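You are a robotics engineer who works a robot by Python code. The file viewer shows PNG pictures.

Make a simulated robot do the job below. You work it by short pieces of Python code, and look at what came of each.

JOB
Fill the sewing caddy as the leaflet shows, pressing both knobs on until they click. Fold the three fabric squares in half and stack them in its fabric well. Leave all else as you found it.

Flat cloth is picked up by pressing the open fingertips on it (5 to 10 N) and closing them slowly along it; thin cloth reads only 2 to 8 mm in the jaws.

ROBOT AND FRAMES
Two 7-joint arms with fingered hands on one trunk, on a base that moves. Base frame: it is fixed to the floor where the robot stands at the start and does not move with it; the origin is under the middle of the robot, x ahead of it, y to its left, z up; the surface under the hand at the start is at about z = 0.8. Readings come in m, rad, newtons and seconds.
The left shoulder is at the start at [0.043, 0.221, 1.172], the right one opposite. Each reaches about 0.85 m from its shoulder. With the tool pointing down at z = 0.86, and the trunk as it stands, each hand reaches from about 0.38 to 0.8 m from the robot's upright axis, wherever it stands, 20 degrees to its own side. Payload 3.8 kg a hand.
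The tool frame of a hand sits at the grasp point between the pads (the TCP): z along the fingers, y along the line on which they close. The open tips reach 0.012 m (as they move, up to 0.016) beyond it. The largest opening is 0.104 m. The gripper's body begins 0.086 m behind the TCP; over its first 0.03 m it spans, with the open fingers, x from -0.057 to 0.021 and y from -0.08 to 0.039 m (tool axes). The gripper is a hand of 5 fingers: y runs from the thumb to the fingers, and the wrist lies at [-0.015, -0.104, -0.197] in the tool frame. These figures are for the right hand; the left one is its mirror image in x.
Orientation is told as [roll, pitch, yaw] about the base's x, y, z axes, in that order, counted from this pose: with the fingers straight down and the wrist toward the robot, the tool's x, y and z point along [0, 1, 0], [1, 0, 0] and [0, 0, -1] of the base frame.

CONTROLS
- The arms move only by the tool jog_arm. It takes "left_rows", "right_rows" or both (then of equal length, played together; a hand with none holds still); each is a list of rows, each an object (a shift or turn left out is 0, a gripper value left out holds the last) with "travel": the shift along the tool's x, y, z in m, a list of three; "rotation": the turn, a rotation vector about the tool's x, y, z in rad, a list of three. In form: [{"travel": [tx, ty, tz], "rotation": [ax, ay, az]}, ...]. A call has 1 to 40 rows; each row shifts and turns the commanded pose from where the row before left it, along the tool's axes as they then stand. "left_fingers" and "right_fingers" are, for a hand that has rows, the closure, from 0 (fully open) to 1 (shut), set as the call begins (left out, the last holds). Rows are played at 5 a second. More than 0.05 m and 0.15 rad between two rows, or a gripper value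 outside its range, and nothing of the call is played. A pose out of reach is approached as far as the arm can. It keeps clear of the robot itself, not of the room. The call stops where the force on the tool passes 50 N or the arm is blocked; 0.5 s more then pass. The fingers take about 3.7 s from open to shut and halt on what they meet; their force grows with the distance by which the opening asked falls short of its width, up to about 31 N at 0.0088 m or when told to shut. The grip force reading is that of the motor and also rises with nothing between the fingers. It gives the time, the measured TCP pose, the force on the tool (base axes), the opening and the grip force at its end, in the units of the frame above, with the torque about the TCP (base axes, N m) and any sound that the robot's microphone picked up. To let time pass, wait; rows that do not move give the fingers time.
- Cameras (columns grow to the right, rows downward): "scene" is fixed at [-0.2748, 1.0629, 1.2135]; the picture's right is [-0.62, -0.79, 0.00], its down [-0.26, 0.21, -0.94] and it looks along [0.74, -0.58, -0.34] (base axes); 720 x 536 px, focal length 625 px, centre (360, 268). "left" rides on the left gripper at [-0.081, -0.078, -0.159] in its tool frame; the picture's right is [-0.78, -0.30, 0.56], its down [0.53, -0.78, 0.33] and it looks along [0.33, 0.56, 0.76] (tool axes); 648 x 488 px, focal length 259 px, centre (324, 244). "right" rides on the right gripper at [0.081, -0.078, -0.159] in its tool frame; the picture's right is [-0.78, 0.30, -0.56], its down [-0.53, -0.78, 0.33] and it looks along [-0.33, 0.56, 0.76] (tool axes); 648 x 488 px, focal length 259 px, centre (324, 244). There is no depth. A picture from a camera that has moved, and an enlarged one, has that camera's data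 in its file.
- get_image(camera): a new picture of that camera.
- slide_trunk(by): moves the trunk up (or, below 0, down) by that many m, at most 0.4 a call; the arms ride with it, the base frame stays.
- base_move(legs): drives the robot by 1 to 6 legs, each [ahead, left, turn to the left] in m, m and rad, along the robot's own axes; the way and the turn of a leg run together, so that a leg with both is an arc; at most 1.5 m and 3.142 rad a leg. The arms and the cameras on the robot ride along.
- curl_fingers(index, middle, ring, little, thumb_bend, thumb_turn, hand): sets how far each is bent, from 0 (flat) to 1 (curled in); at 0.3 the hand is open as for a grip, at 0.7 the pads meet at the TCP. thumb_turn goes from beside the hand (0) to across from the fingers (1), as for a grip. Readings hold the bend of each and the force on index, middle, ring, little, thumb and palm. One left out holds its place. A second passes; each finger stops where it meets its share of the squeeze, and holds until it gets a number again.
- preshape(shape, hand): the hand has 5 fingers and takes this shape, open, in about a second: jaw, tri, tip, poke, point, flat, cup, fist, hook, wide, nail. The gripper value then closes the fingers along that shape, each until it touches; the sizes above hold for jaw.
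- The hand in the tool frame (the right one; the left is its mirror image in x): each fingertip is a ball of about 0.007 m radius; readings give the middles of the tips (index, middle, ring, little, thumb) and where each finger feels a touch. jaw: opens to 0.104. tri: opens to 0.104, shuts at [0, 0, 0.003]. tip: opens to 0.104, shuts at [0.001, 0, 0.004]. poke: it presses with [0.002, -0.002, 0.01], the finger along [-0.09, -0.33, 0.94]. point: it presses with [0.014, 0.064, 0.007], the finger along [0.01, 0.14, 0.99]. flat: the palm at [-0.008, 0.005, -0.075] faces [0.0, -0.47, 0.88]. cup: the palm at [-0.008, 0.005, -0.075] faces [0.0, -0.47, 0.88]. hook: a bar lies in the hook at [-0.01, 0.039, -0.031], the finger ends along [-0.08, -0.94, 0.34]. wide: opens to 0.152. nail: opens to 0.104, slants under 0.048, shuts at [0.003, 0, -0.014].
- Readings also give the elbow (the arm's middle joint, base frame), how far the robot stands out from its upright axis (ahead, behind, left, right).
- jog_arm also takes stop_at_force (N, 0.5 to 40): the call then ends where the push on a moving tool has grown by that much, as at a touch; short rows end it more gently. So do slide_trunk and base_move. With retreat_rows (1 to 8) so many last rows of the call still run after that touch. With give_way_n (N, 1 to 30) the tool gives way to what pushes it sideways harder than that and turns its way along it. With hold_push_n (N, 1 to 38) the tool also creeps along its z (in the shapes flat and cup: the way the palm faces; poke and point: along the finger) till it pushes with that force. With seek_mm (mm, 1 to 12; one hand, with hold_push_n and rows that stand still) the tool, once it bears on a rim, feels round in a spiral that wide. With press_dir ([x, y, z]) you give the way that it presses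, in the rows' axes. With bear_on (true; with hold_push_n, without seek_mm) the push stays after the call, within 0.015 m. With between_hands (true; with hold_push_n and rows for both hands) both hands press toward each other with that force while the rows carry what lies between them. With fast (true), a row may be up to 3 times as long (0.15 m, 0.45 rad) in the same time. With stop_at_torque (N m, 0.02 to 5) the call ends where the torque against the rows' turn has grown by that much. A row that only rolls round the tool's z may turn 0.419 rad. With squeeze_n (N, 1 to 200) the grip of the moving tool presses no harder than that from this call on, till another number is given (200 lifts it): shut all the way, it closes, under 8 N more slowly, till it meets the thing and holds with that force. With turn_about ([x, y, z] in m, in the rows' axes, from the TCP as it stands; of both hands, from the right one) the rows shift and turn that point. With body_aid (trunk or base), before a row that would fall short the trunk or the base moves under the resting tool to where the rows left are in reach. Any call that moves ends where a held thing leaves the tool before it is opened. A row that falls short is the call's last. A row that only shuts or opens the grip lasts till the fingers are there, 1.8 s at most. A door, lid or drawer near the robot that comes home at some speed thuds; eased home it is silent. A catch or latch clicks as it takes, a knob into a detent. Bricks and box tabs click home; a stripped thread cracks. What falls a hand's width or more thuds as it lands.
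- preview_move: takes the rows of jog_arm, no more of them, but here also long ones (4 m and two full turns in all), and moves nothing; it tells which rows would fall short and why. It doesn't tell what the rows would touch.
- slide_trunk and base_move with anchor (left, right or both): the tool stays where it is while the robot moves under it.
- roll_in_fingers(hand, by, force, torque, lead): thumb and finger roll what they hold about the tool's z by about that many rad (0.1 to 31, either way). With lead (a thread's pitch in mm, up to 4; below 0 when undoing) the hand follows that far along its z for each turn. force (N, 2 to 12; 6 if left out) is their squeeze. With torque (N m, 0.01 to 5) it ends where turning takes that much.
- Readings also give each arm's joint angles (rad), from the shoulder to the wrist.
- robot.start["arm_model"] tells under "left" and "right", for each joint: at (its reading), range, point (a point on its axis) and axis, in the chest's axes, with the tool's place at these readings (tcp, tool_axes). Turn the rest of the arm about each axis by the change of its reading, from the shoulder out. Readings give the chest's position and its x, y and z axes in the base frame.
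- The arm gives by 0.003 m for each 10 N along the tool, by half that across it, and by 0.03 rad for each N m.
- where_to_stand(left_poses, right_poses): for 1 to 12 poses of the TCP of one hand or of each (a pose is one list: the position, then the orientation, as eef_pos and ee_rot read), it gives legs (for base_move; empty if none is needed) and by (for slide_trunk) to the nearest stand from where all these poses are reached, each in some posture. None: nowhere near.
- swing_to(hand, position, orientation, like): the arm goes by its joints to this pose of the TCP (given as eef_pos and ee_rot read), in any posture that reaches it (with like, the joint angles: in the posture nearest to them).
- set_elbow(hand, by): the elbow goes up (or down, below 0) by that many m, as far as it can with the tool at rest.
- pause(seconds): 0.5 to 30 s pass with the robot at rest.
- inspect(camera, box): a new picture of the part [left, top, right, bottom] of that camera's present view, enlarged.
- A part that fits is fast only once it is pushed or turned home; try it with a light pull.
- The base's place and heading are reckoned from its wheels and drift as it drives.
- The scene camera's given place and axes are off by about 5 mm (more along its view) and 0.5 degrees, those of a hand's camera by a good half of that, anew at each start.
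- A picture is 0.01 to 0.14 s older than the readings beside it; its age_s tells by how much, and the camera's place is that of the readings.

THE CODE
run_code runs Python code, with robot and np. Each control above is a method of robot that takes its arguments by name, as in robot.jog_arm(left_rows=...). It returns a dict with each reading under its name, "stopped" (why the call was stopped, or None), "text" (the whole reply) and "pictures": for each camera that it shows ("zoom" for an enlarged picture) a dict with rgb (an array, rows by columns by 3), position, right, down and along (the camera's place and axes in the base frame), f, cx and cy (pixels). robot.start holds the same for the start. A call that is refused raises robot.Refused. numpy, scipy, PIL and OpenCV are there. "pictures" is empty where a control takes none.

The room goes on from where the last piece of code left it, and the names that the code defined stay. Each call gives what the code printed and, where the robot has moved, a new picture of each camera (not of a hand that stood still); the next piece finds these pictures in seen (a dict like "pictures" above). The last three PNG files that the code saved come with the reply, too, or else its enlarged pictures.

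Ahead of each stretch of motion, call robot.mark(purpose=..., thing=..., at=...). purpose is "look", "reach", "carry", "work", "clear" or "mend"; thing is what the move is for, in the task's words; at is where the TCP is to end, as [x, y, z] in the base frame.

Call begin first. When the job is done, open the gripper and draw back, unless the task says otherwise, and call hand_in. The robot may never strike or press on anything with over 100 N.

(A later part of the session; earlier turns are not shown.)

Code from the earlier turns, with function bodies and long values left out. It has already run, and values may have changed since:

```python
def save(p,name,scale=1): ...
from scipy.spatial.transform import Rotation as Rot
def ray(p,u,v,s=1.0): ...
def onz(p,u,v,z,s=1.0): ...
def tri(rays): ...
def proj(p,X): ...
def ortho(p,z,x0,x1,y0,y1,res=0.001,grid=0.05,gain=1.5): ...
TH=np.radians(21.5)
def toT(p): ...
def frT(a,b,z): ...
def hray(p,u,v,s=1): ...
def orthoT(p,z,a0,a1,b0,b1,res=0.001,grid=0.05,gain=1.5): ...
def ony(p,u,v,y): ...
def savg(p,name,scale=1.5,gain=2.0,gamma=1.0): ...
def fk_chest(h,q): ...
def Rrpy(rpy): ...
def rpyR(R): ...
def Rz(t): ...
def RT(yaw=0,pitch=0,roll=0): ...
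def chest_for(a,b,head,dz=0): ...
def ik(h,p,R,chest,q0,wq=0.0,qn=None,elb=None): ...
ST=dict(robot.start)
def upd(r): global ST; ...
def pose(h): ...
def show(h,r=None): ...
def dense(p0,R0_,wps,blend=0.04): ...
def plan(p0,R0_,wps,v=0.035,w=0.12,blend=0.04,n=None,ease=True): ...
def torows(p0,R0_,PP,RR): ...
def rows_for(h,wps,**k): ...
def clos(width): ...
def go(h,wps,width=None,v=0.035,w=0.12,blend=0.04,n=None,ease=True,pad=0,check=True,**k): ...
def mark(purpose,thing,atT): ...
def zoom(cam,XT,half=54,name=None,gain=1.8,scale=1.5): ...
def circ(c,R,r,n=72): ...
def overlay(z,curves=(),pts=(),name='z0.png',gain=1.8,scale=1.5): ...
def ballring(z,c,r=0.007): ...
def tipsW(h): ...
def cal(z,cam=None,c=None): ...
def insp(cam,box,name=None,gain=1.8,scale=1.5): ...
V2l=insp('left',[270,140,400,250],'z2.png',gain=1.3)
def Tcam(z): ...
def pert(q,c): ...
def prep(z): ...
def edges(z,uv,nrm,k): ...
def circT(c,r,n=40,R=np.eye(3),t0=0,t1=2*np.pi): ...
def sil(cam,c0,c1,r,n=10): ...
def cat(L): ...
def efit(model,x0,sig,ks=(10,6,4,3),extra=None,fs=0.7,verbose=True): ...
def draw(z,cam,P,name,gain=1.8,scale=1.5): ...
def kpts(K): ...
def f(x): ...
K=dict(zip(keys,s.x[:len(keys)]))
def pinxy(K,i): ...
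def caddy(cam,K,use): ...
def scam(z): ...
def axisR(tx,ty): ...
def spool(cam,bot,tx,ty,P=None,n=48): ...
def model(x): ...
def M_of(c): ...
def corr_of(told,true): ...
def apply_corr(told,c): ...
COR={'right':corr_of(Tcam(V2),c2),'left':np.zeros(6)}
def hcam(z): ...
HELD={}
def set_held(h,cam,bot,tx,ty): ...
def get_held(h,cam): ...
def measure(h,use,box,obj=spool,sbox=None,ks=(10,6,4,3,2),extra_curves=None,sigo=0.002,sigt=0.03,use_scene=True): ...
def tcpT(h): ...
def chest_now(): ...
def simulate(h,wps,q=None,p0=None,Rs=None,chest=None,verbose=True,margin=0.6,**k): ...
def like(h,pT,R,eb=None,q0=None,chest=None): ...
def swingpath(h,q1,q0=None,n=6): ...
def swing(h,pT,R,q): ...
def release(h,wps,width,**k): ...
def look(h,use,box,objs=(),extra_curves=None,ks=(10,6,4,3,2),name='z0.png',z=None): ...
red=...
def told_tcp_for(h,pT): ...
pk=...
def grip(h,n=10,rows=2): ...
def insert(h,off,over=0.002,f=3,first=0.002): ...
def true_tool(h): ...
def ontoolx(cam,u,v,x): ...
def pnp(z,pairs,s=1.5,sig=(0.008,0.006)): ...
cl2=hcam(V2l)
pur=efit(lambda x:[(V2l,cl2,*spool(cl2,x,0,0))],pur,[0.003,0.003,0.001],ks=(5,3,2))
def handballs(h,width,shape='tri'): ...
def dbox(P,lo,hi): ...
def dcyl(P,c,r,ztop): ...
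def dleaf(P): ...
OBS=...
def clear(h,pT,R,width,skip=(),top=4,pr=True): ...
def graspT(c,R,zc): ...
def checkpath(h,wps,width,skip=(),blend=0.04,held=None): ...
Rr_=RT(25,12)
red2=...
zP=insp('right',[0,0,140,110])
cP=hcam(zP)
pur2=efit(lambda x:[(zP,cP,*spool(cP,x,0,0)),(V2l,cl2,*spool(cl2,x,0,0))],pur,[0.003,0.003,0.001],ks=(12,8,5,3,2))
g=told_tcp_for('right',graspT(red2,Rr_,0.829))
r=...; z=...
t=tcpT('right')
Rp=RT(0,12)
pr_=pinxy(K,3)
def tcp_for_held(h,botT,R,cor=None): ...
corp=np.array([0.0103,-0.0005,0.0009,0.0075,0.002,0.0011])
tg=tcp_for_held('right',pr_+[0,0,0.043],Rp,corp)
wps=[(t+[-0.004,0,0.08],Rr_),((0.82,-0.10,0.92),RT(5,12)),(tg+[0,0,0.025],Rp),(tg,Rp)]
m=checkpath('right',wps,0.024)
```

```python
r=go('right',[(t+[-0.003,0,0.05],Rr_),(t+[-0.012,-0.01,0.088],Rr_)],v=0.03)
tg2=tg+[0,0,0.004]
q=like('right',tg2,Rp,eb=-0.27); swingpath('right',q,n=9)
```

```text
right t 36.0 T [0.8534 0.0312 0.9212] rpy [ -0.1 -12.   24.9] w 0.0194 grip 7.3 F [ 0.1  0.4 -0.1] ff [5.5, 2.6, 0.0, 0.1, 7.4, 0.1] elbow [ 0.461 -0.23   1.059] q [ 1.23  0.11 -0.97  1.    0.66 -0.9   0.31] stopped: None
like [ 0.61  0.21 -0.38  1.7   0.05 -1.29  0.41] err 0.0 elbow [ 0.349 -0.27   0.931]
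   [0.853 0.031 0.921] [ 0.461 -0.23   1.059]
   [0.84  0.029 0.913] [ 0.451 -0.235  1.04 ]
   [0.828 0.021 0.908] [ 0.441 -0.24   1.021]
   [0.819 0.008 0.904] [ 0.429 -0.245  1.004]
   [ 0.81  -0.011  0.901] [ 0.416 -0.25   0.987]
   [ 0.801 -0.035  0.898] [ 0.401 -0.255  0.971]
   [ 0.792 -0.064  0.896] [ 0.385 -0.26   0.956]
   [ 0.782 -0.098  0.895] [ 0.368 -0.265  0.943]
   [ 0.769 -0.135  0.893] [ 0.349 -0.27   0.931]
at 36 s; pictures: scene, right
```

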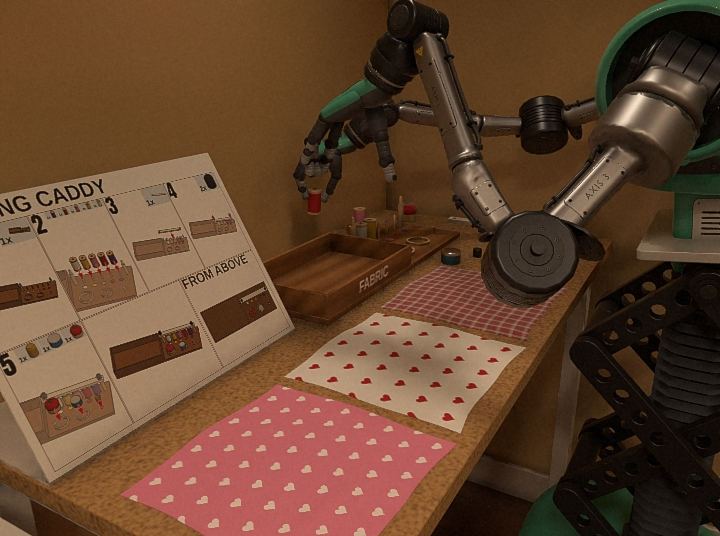

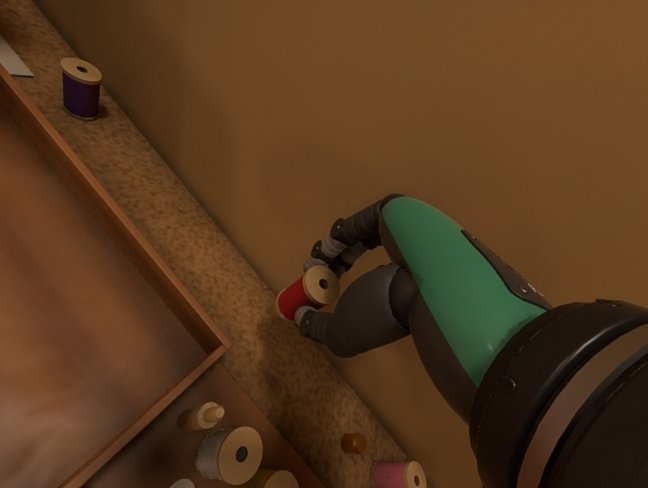

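```python
tg2=tg+[0.004,0,0.034]
q=like('right',tg2,Rp,eb=-0.275); swingpath('right',q,n=7)
r=swing('right',tg2,Rp,q)
COR['right']=corp.copy()
bot,tx,ty=measure('right',['dwh','dyel','dpink','dred','ppink','ringS'],[150,220,400,460],ks=(14,10,6,4,3,2))
print('off',pr_-bot)
```

```text
like [ 0.67  0.23 -0.39  1.71  0.09 -1.35  0.42] err 0.0 elbow [ 0.365 -0.275  0.943]
   [0.853 0.031 0.921] [ 0.461 -0.23   1.059]
   [0.837 0.025 0.916] [ 0.45  -0.237  1.037]
   [0.823 0.01  0.915] [ 0.437 -0.245  1.015]
   [ 0.812 -0.014  0.916] [ 0.421 -0.252  0.995]
   [ 0.801 -0.047  0.918] [ 0.404 -0.26   0.976]
   [ 0.789 -0.088  0.92 ] [ 0.386 -0.268  0.959]
   [ 0.773 -0.135  0.923] [ 0.365 -0.275  0.943]
right t 37.7 T [ 0.7733 -0.1356  0.9227] rpy [  0.1 -12.   -0.3] w 0.019 grip 7.2 F [-0.1  0.  -0.8] ff [5.6, 3.2, 0.0, 0.0, 8.3, 0.0] elbow [ 0.365 -0.272  0.942] q [ 0.67  0.22 -0.38  1.71  0.08 -1.35  0.41] stopped: None
edge fit: n 155 median 0.22 inliers 1.0
edge fit: n 390 median 0.19 inliers 0.92
held bottom [ 0.7849 -0.1355  0.8832] tilt deg [-3.3  1.2] cor [ 0.0099 -0.0007  0.0007  0.0068 -0.0001  0.0014]
off [-0.0061  0.0015 -0.0762]
at 38 s; pictures: scene, right, z0.png, z1.png
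```

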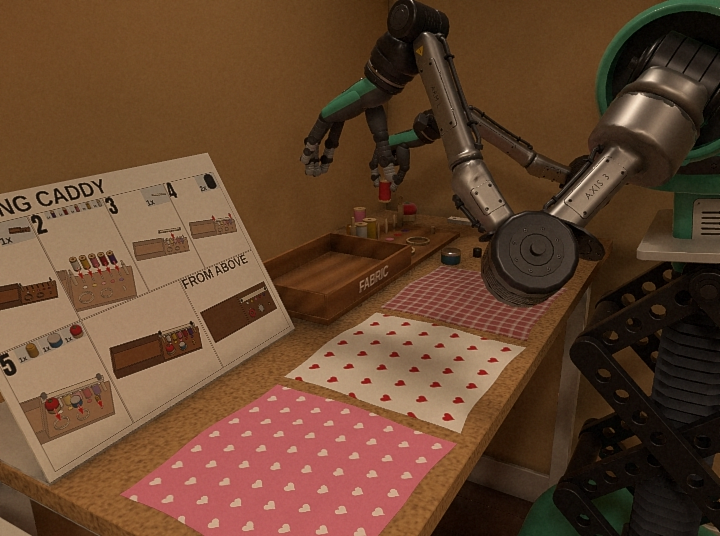

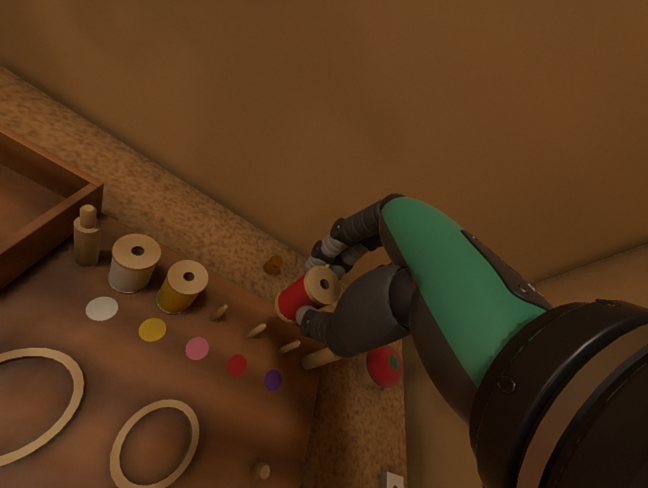

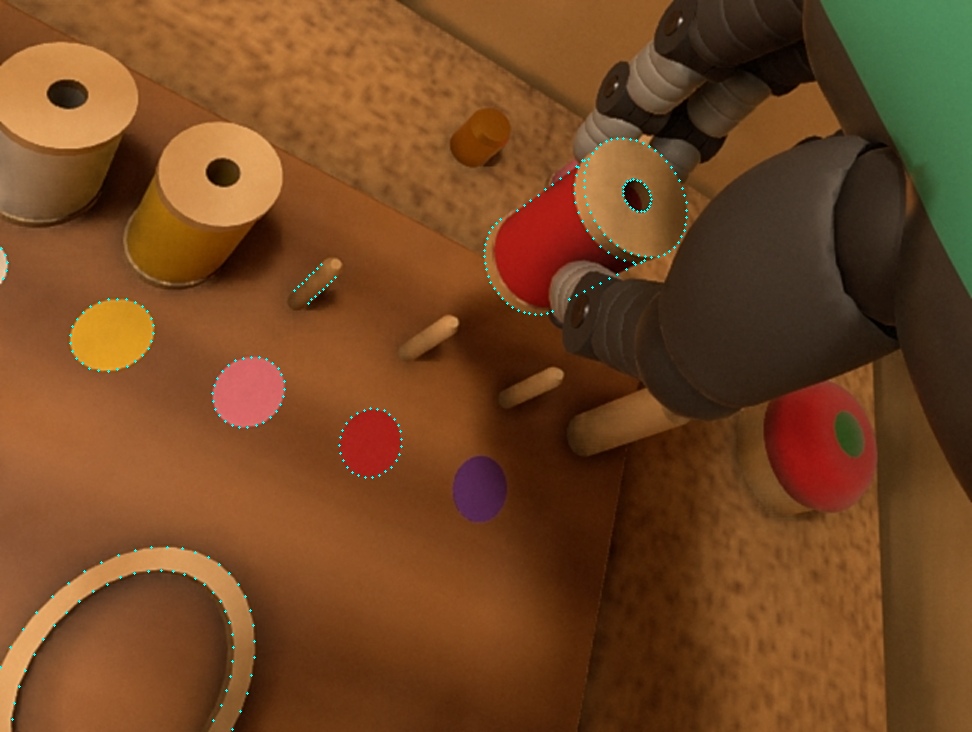

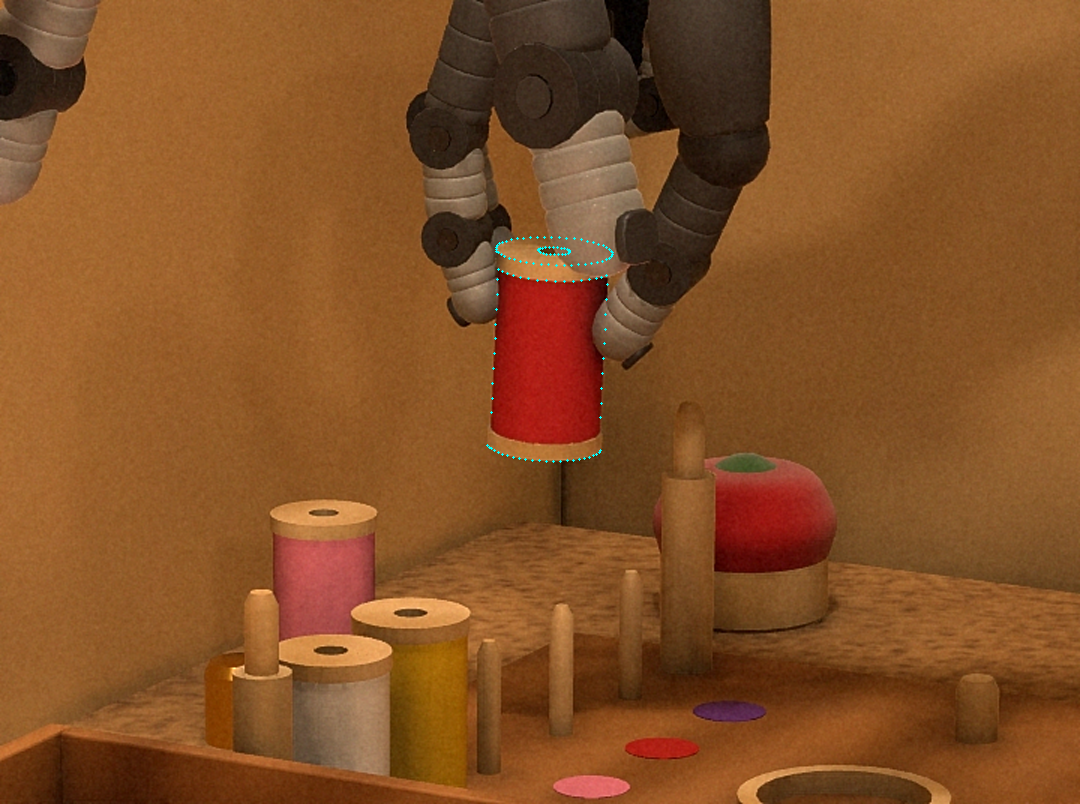

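```python
def aligned(h,bot,tx,ty,target):
    ax=axisR(tx,ty)[:,2]; v=np.cross(ax,[0,0,1.]); dR=Rot.from_rotvec(v).as_matrix()
    p,R=pose(h); pt=toT(p); ptrue=pt-told_tcp_for(h,[0,0,0])
    new=np.asarray(target)+dR@(ptrue-bot)
    return pt+(new-ptrue),Rz(TH)@dR@Rz(-TH)@R
p1,R1=aligned('right',bot,tx,ty,pr_+[0,0,0.0415])
r=go('right',[(p1,R1)],v=0.015)
bot,tx,ty=measure('right',['dyel','dpink','dred','dpur','ppink','ringS'],[150,220,400,460])
print('off',pr_-bot)
```

```text
right t 39.0 T [ 0.7688 -0.1345  0.8886] rpy [ 1.1 -8.6 -0.4] w 0.0194 grip 6.6 F [ 0.2  0.2 -0.4] ff [5.2, 2.2, 0.1, 0.0, 7.1, 0.1] elbow [ 0.358 -0.271  0.937] q [ 0.64  0.21 -0.38  1.66  0.1  -1.33  0.41] stopped: None
edge fit: n 196 median 0.22 inliers 0.97
edge fit: n 452 median 0.19 inliers 0.93
held bottom [ 0.7778 -0.1336  0.8481] tilt deg [0.6 0.5] cor [ 0.0098  0.0004 -0.0005  0.0038 -0.0013  0.002 ]
off [ 0.001  -0.0004 -0.0411]
at 39 s; pictures: scene, right, z0.png, z1.png
```

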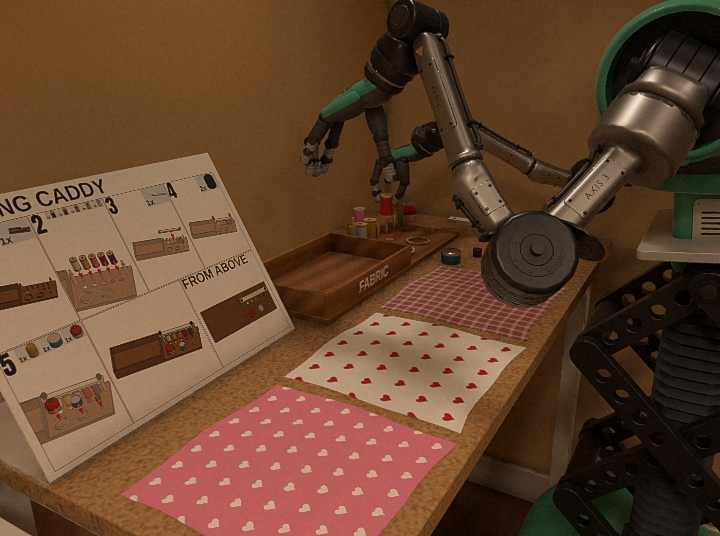

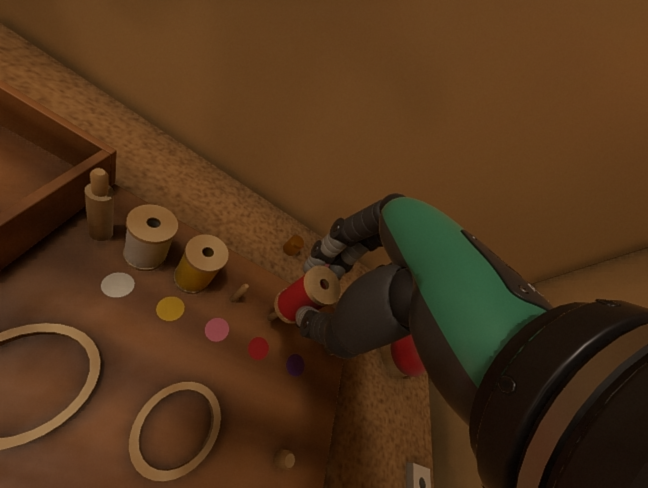

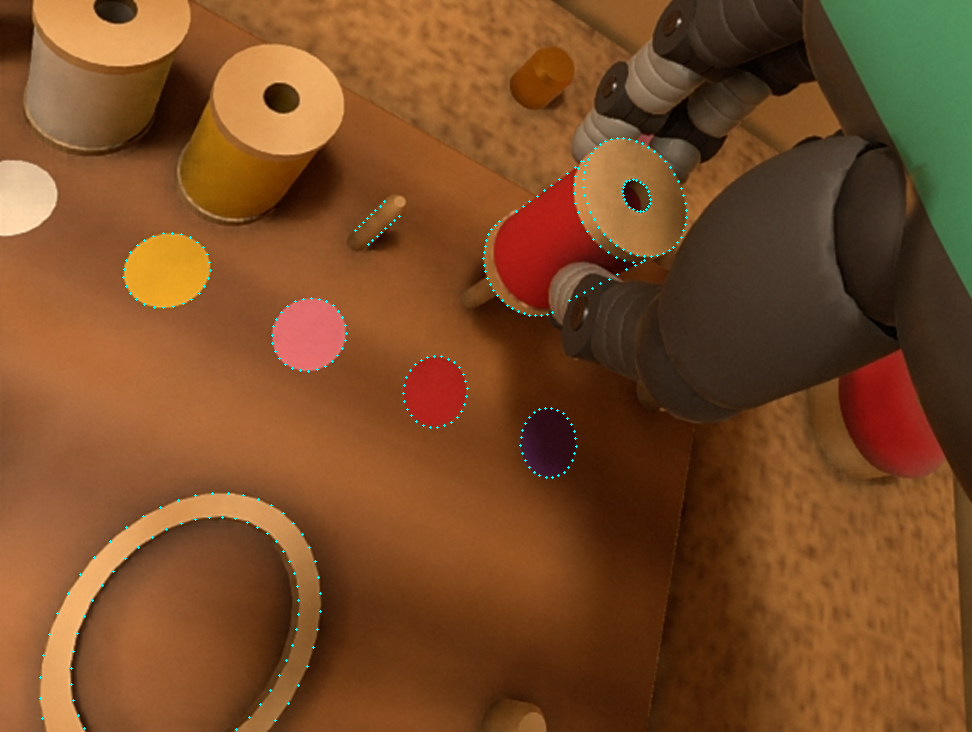

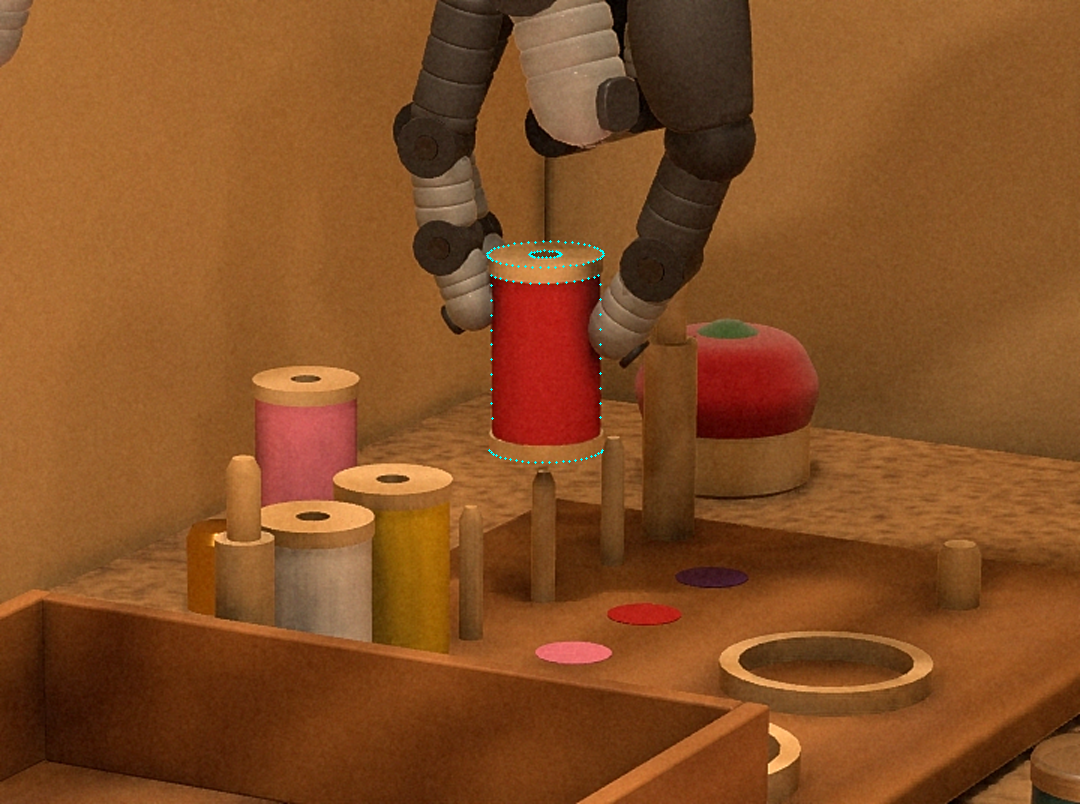

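```python
r=insert('right',pr_-bot)
zs=insp('scene',[325,180,445,270],'z0.png')
Rk=RT(0,12); g=told_tcp_for('right',graspT(pk,Rk,0.829)); t=tcpT('right')
wps=[(t+[0,0,0.072],None),(g+[-0.012,0.005,0.085],Rk),(g+[-0.001,0,0.04],Rk)]
m=checkpath('right',wps,0.042,blend=0.03); simulate('right',wps+[(g,Rk)])
```

```text
right t 41.5 T [ 0.7702 -0.1349  0.848 ] rpy [ 1.1 -8.6 -0.3] w 0.0201 grip 8.2 F [-0.3 -0.1 -0.4] ff [6.3, 2.5, 0.0, 0.1, 7.9, 0.0] elbow [ 0.346 -0.271  0.928] q [ 0.59  0.21 -0.39  1.6   0.08 -1.22  0.42] stopped: stopped in row 9 (right hand): the force on the tool changed by as much as was asked; the commanded pose now lies on the row's line, as far along as the tool got
aim [ 0.7698 -0.135   0.8455] went [ 0.0014 -0.0003 -0.0406] wanted [ 0.001  -0.0004 -0.0411]
path clearance [('back wall', 0.0082, [0.867, -0.185, 0.873]), ('postR', 0.0232, [0.77, -0.135, 0.852]), ('thimble', 0.0488, [0.77, -0.135, 0.852]), ('yel', 0.0548, [0.77, -0.135, 0.852])]
sim q [ 0.85  0.19 -0.37  1.09  0.17 -0.91  0.29] elbow [ 0.403 -0.264  0.976] b range -0.271 -0.264 zmin 0.929 err 0.0
at 42 s; pictures: scene, right, z0.png
```

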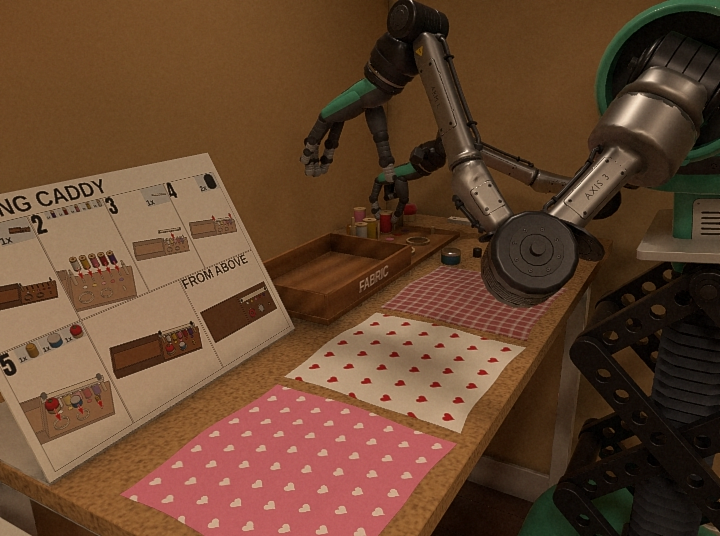

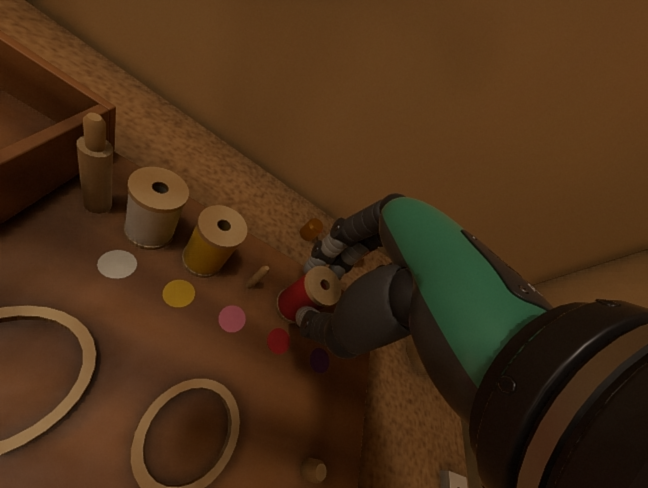

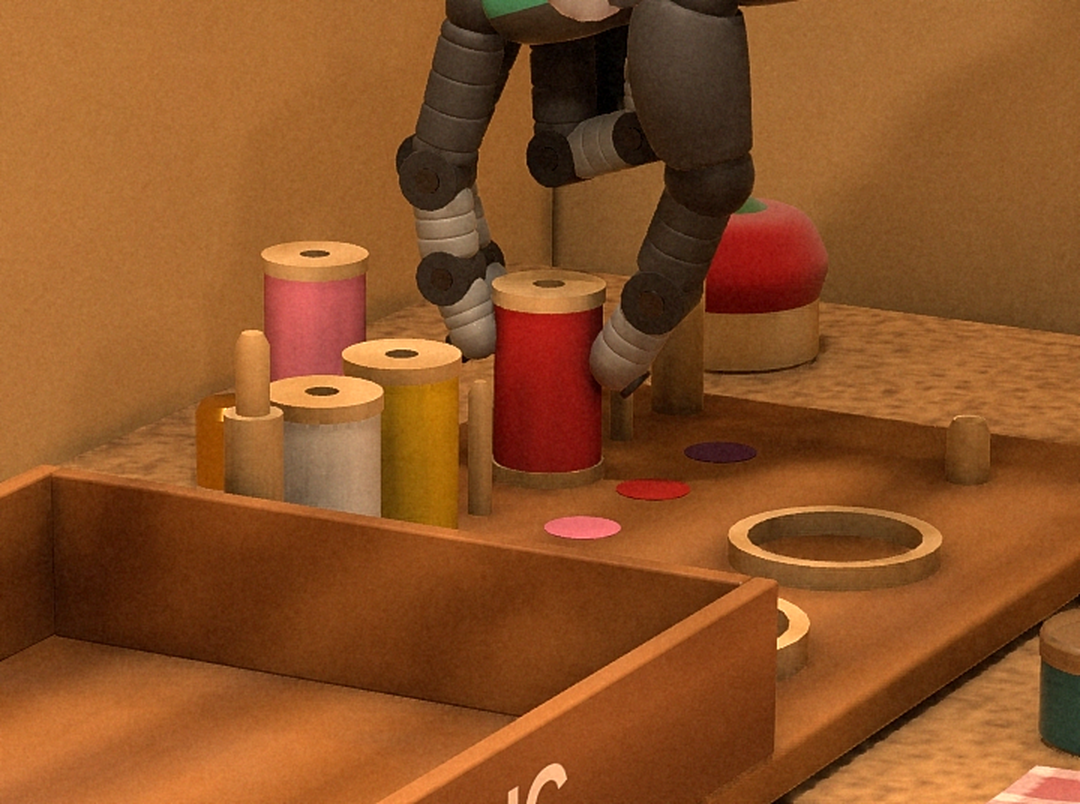

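```python
OBS['red']=lambda P:dcyl(P,pinxy(K,3),0.015,0.858)
mark('clear','red spool',t+[0,0,0.04])
r=release('right',[(t+[0,0,0.036],None)],0.042,v=0.025,ease=False)
t=tcpT('right')
wps=[(t+[0.005,0,0.018],None),(g+[-0.012,0.005,0.068],Rk),(g+[-0.001,0,0.04],Rk)]
m=checkpath('right',wps,0.042,blend=0.03); assert m>0.005
mark('reach','pink spool',g)
r=go('right',wps,blend=0.03)
cam,(pk2,)=look('right',['dpink','dred','dpur','ppink','ppur','postR','topR'],[130,250,400,488],[(spool,pk,0.0003)])
zs=insp('scene',[305,165,425,255],'z1.png')
```

```text
right t 43.6 T [ 0.77   -0.1353  0.8839] rpy [ 1.1 -8.6 -0.4] w 0.041 grip 0.1 F [-0.1  0.3  0.2] ff [0.0, 0.1, 0.0, 0.0, 0.1, 0.0] elbow [ 0.357 -0.27   0.936] q [ 0.64  0.21 -0.38  1.65  0.1  -1.31  0.41] stopped: None
path clearance [('back wall', 0.0082, [0.867, -0.185, 0.873]), ('red', 0.0158, [0.771, -0.135, 0.888]), ('postR', 0.0412, [0.822, -0.161, 0.902]), ('thimble', 0.0585, [0.867, -0.185, 0.873])]
right t 45.3 T [ 0.8663 -0.1851  0.8736] rpy [ -0.  -12.1   0.1] w 0.0407 grip 0.1 F [-2.5  0.5  0.5] ff [0.0, 2.4, 0.0, 0.0, 0.0, 0.1] elbow [ 0.408 -0.277  0.984] q [ 0.88  0.23 -0.41  1.18  0.22 -1.01  0.32] stopped: None
edge fit: n 59 median 0.47 inliers 0.73
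edge fit: n 93 median 0.7 inliers 0.57
obj [ 0.878  -0.183   0.7923]
cor [ 0.0129 -0.0012 -0.0049  0.003  -0.0004  0.0039]
at 45 s; pictures: scene, right, z0.png, z1.png
```

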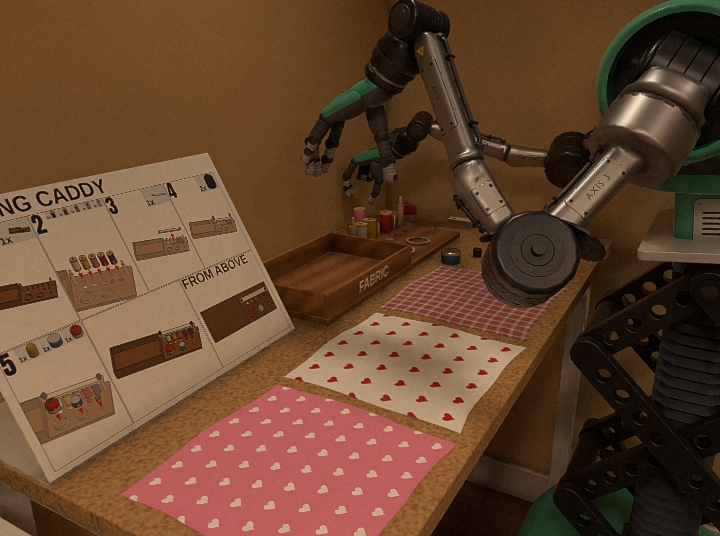

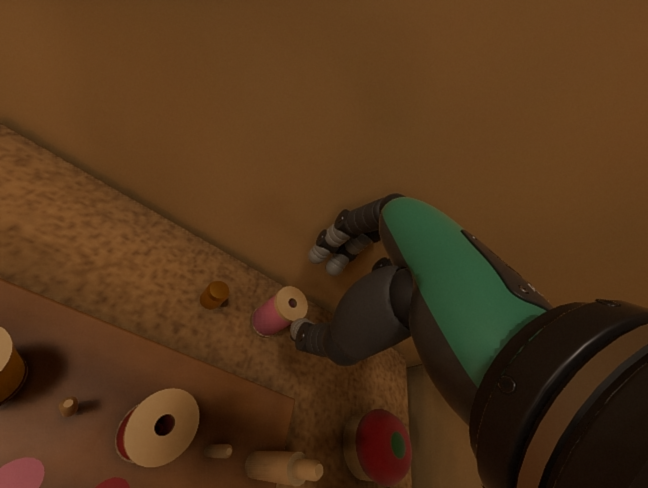

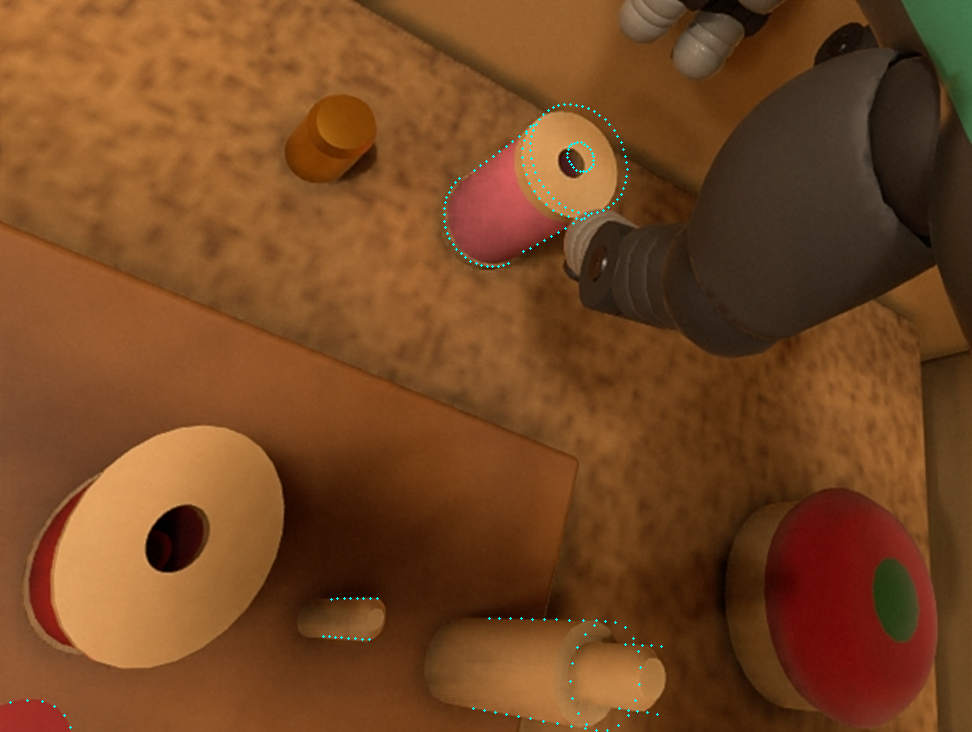

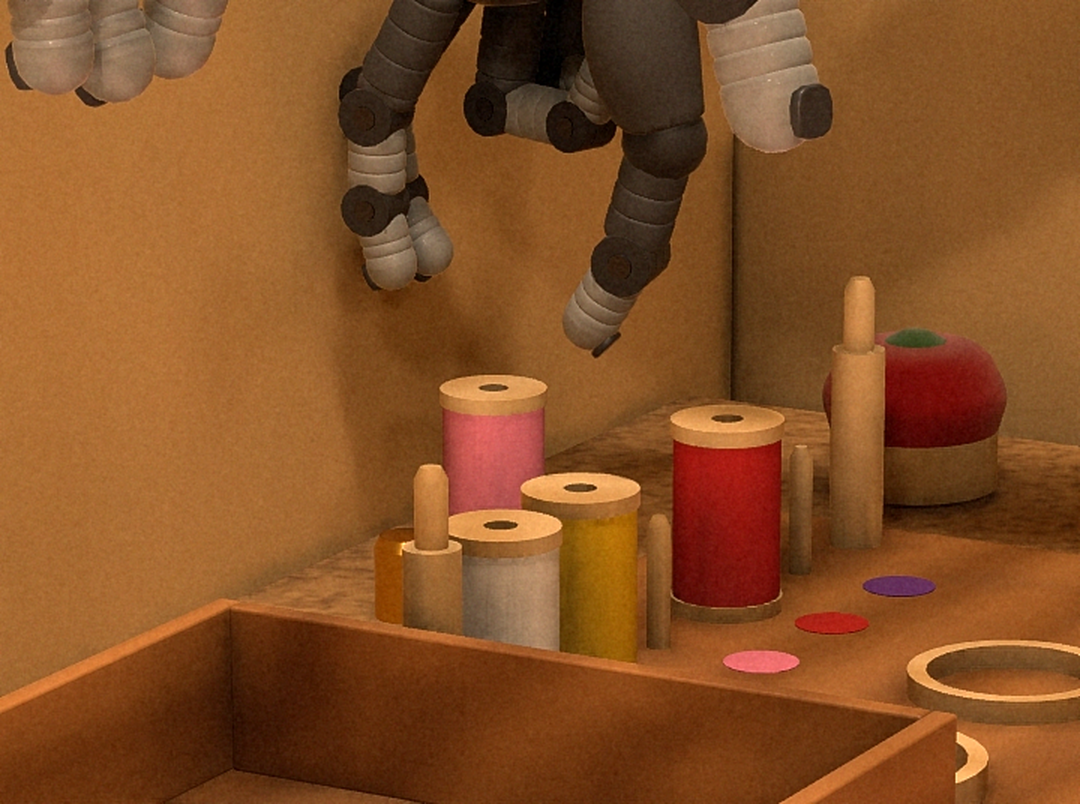

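```python
print(r['text'])
z=insp('right',[130,190,400,488])
cam,(pk2,)=None,(None,)
COR['right']=corp.copy()
def spools_on(cam,idx,zs=None): return [spool(cam,pinxy(K,i),0,0) for i in idx]
cam,(pk2,)=look('right',['dred','ppink','ppur','postR','topR'],None,[(spool,pk,0.0003)],extra_curves=lambda c:[spool(c,pk,0,0),spool(c,pinxy(K,3),0,0)],z=z,ks=(8,6,4,3,2))
pT,RTo=true_tool('right'); print(pT)
tips=pT+np.array(ST['right_fingertips'])@RTo.T; print(tips)
cs=scam(zs); P,rad=handballs('right',0.041); Q=pT+P@RTo.T
draw(zs,cs,np.concatenate([ballring({'position':cs['position']},q_,r_) for q_,r_ in list(zip(Q,rad))[0:72:6]+list(zip(Q,rad))[5:72:6]]),'z1.png')
```

```text
clock: 45.3
left_eef_pos: [0.4397, 0.5083, 1.0476]
left_ee_rot: [0.002, -0.007, 0.368]
left_ft_force: [-0.2, -0.2, 0.1]
left_wrist_torque: [0.02, -0.01, 0.01]
left_width: 0.1037
left_finger_force: 0.0
left_shape: jaw
left_bend: [0.3, 0.3, 0.3, 0.3, 0.3, 0.97]
left_finger forces: [0.0, 0.0, 0.0, 0.1, 0.1, 0.1]
left_fingertips: [[-0.0057, 0.0583, 0.0024], [0.0105, 0.0598, 0.0043], [0.0287, 0.0595, 0.0002], [0.0433, 0.0575, -0.0188], [0.0, -0.059, 0.0017]]
left_joint angles: [0.527, 0.744, 0.141, 2.244, 0.812, -1.913, 0.368]
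left_elbow: [0.13, 0.505, 0.989]
right_eef_pos: [0.8739, 0.1453, 0.8736]
right_ee_rot: [0.0, -0.212, 0.377]
right_ft_force: [-2.5, -0.4, 0.5]
right_wrist_torque: [-0.01, -0.19, -0.1]
right_width: 0.0407
right_finger_force: 0.1
right_shape: tri
right_bend: [0.53, 0.54, 0.95, 0.96, 0.54, 1.0]
right_finger forces: [0.0, 2.4, 0.0, 0.0, 0.0, 0.1]
right_fingertips: [[0.0086, 0.0288, 0.0055], [-0.0084, 0.028, 0.004], [-0.025, -0.0071, -0.0562], [-0.0373, -0.0079, -0.0618], [0.0002, -0.0294, 0.003]]
right_touch: [-, [-0.0097, 0.06, -0.0319], -, -, -]
right_joint angles: [0.885, 0.232, -0.41, 1.178, 0.215, -1.011, 0.316]
right_elbow: [0.481, -0.1082, 0.9841]
right joints allow a turn about the tool's z of: [1.222, -1.047]
trunk travel left (down, up): [-0.248, 0.208]
robot x, y, heading: [0.1375, 0.0559, 0.368]
stands out: [0.78, 0.36, 0.5, 0.34]
chest position: [0.1399, 0.0572, 1.1759]
chest axes: [[0.9266, 0.3582, -0.1145], [-0.3606, 0.9327, -0.0002], [0.1067, 0.0414, 0.9934]]
edge fit: n 331 median 0.57 inliers 0.63
edge fit: n 132 median 0.31 inliers 0.86
obj [ 0.879  -0.1838  0.7926]
cor [ 0.0103 -0.0018  0.0018  0.0068 -0.0104  0.0055]
[ 0.8785 -0.1853  0.876 ]
[[ 0.9078 -0.1765  0.8771]
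 [ 0.9068 -0.1935  0.8782]
 [ 0.8594 -0.2108  0.9291]
 [ 0.8575 -0.2231  0.9343]
 [ 0.8505 -0.1852  0.8666]]
at 45 s; pictures: z0.png, z1.png
```

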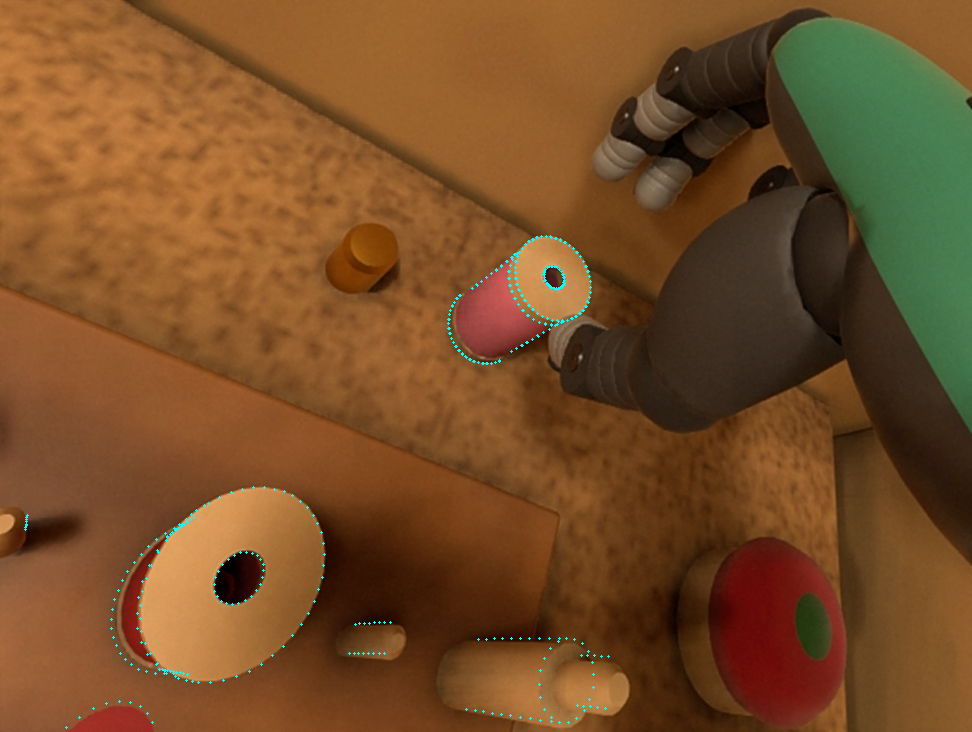

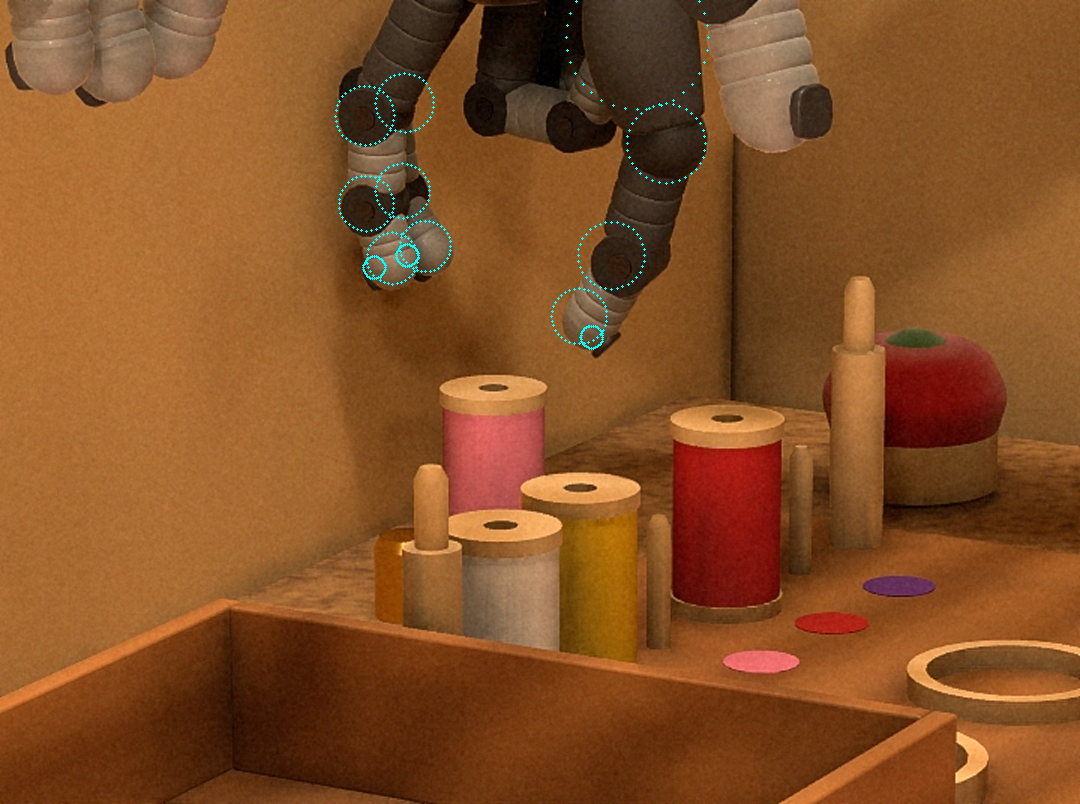

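```python
_hb=handballs
def handballs(h,width,shape='tri'):
    P,Rr=_hb('right',width); yt=width/2+0.007; df=yt-0.016
    ch=[((-0.011,0.033,-0.08),0.0085),((-0.010,0.0455+0.55*df,-0.032),0.008),((-0.0095,0.030+0.85*df,-0.009),0.0075)]
    for (p,r),(q,s) in zip(ch[:-1],ch[1:]):
        for t in np.linspace(0,1,6): P=np.r_[P,[np.array(p)*(1-t)+np.array(q)*t]]; Rr=np.r_[Rr,r*(1-t)+s*t]
    if h=='left': P[:,0]*=-1
    return P,Rr
COR['right']=np.array([0.0108,-0.0008,0.0003,0.005,0.0,0.002])
for cd in [(0,12,0),(-25,12,0),(-30,12,0),(-25,10,6),(-25,10,-6)]:
    R=RT(*cd); print(cd); clear('right',graspT(pk,R,0.829),R,0.041)
Rk=RT(-25,12); g=told_tcp_for('right',graspT(pk,Rk,0.829)); t=tcpT('right'); print(g,t)
wps=[(t+[-0.003,0,-0.003],RT(-8,12)),(g+[0,0,0.028],Rk)]
checkpath('right',wps,0.041,blend=0.005); simulate('right',wps+[(g,Rk)])
mark('mend','pink spool',g)
r=go('right',wps,blend=0.005,w=0.1)
zs=insp('scene',[305,165,425,255],'z1.png')
cam,(pk2,)=look('right',['dred','ppur','postR','topR'],[130,190,400,488],[(spool,pk,0.0003)],extra_curves=lambda c:[spool(c,pk,0,0)],ks=(8,6,4,3,2))
```

```text
(0, 12, 0)
   [('back wall', -0.001), ('postR', 0.0356), ('thimble', 0.0405), ('red', 0.0459)]
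(-25, 12, 0)
   [('back wall', 0.0062), ('thimble', 0.029), ('red', 0.0368), ('postR', 0.042)]
(-30, 12, 0)
   [('back wall', 0.0068), ('thimble', 0.0267), ('red', 0.0369), ('postR', 0.0436)]
(-25, 10, 6)
   [('back wall', 0.0066), ('thimble', 0.0291), ('postR', 0.0378), ('red', 0.0393)]
(-25, 10, -6)
   [('back wall', 0.003), ('thimble', 0.0289), ('red', 0.0388), ('postR', 0.0525)]
[ 0.8675 -0.1839  0.8326] [ 0.8663 -0.1851  0.8736]
path clearance [('back wall', 0.0008, [0.866, -0.185, 0.873]), ('thimble', 0.0416, [0.867, -0.184, 0.861]), ('postR', 0.0443, [0.865, -0.185, 0.872]), ('red', 0.0496, [0.867, -0.184, 0.861])]
sim q [ 0.95  0.14 -0.58  0.99 -0.15 -1.12  0.94] elbow [ 0.421 -0.247  0.994] b range -0.275 -0.245 zmin 0.981 err 0.0
right t 46.9 T [ 0.8687 -0.1834  0.8602] rpy [  0.1 -12.3 -24.8] w 0.041 grip 0.0 F [-0.4  0.3  0.2] ff [0.0, 0.1, 0.1, 0.0, 0.0, 0.1] elbow [ 0.423 -0.249  0.997] q [ 0.96  0.15 -0.56  1.06 -0.14 -1.17  0.9 ] stopped: None
edge fit: n 188 median 0.27 inliers 0.79
edge fit: n 130 median 0.19 inliers 0.78
obj [ 0.8791 -0.1841  0.7924]
cor [ 0.0136 -0.0028  0.0006  0.0066 -0.0011 -0.0017]
at 47 s; pictures: scene, right, z1.png, z0.png
```

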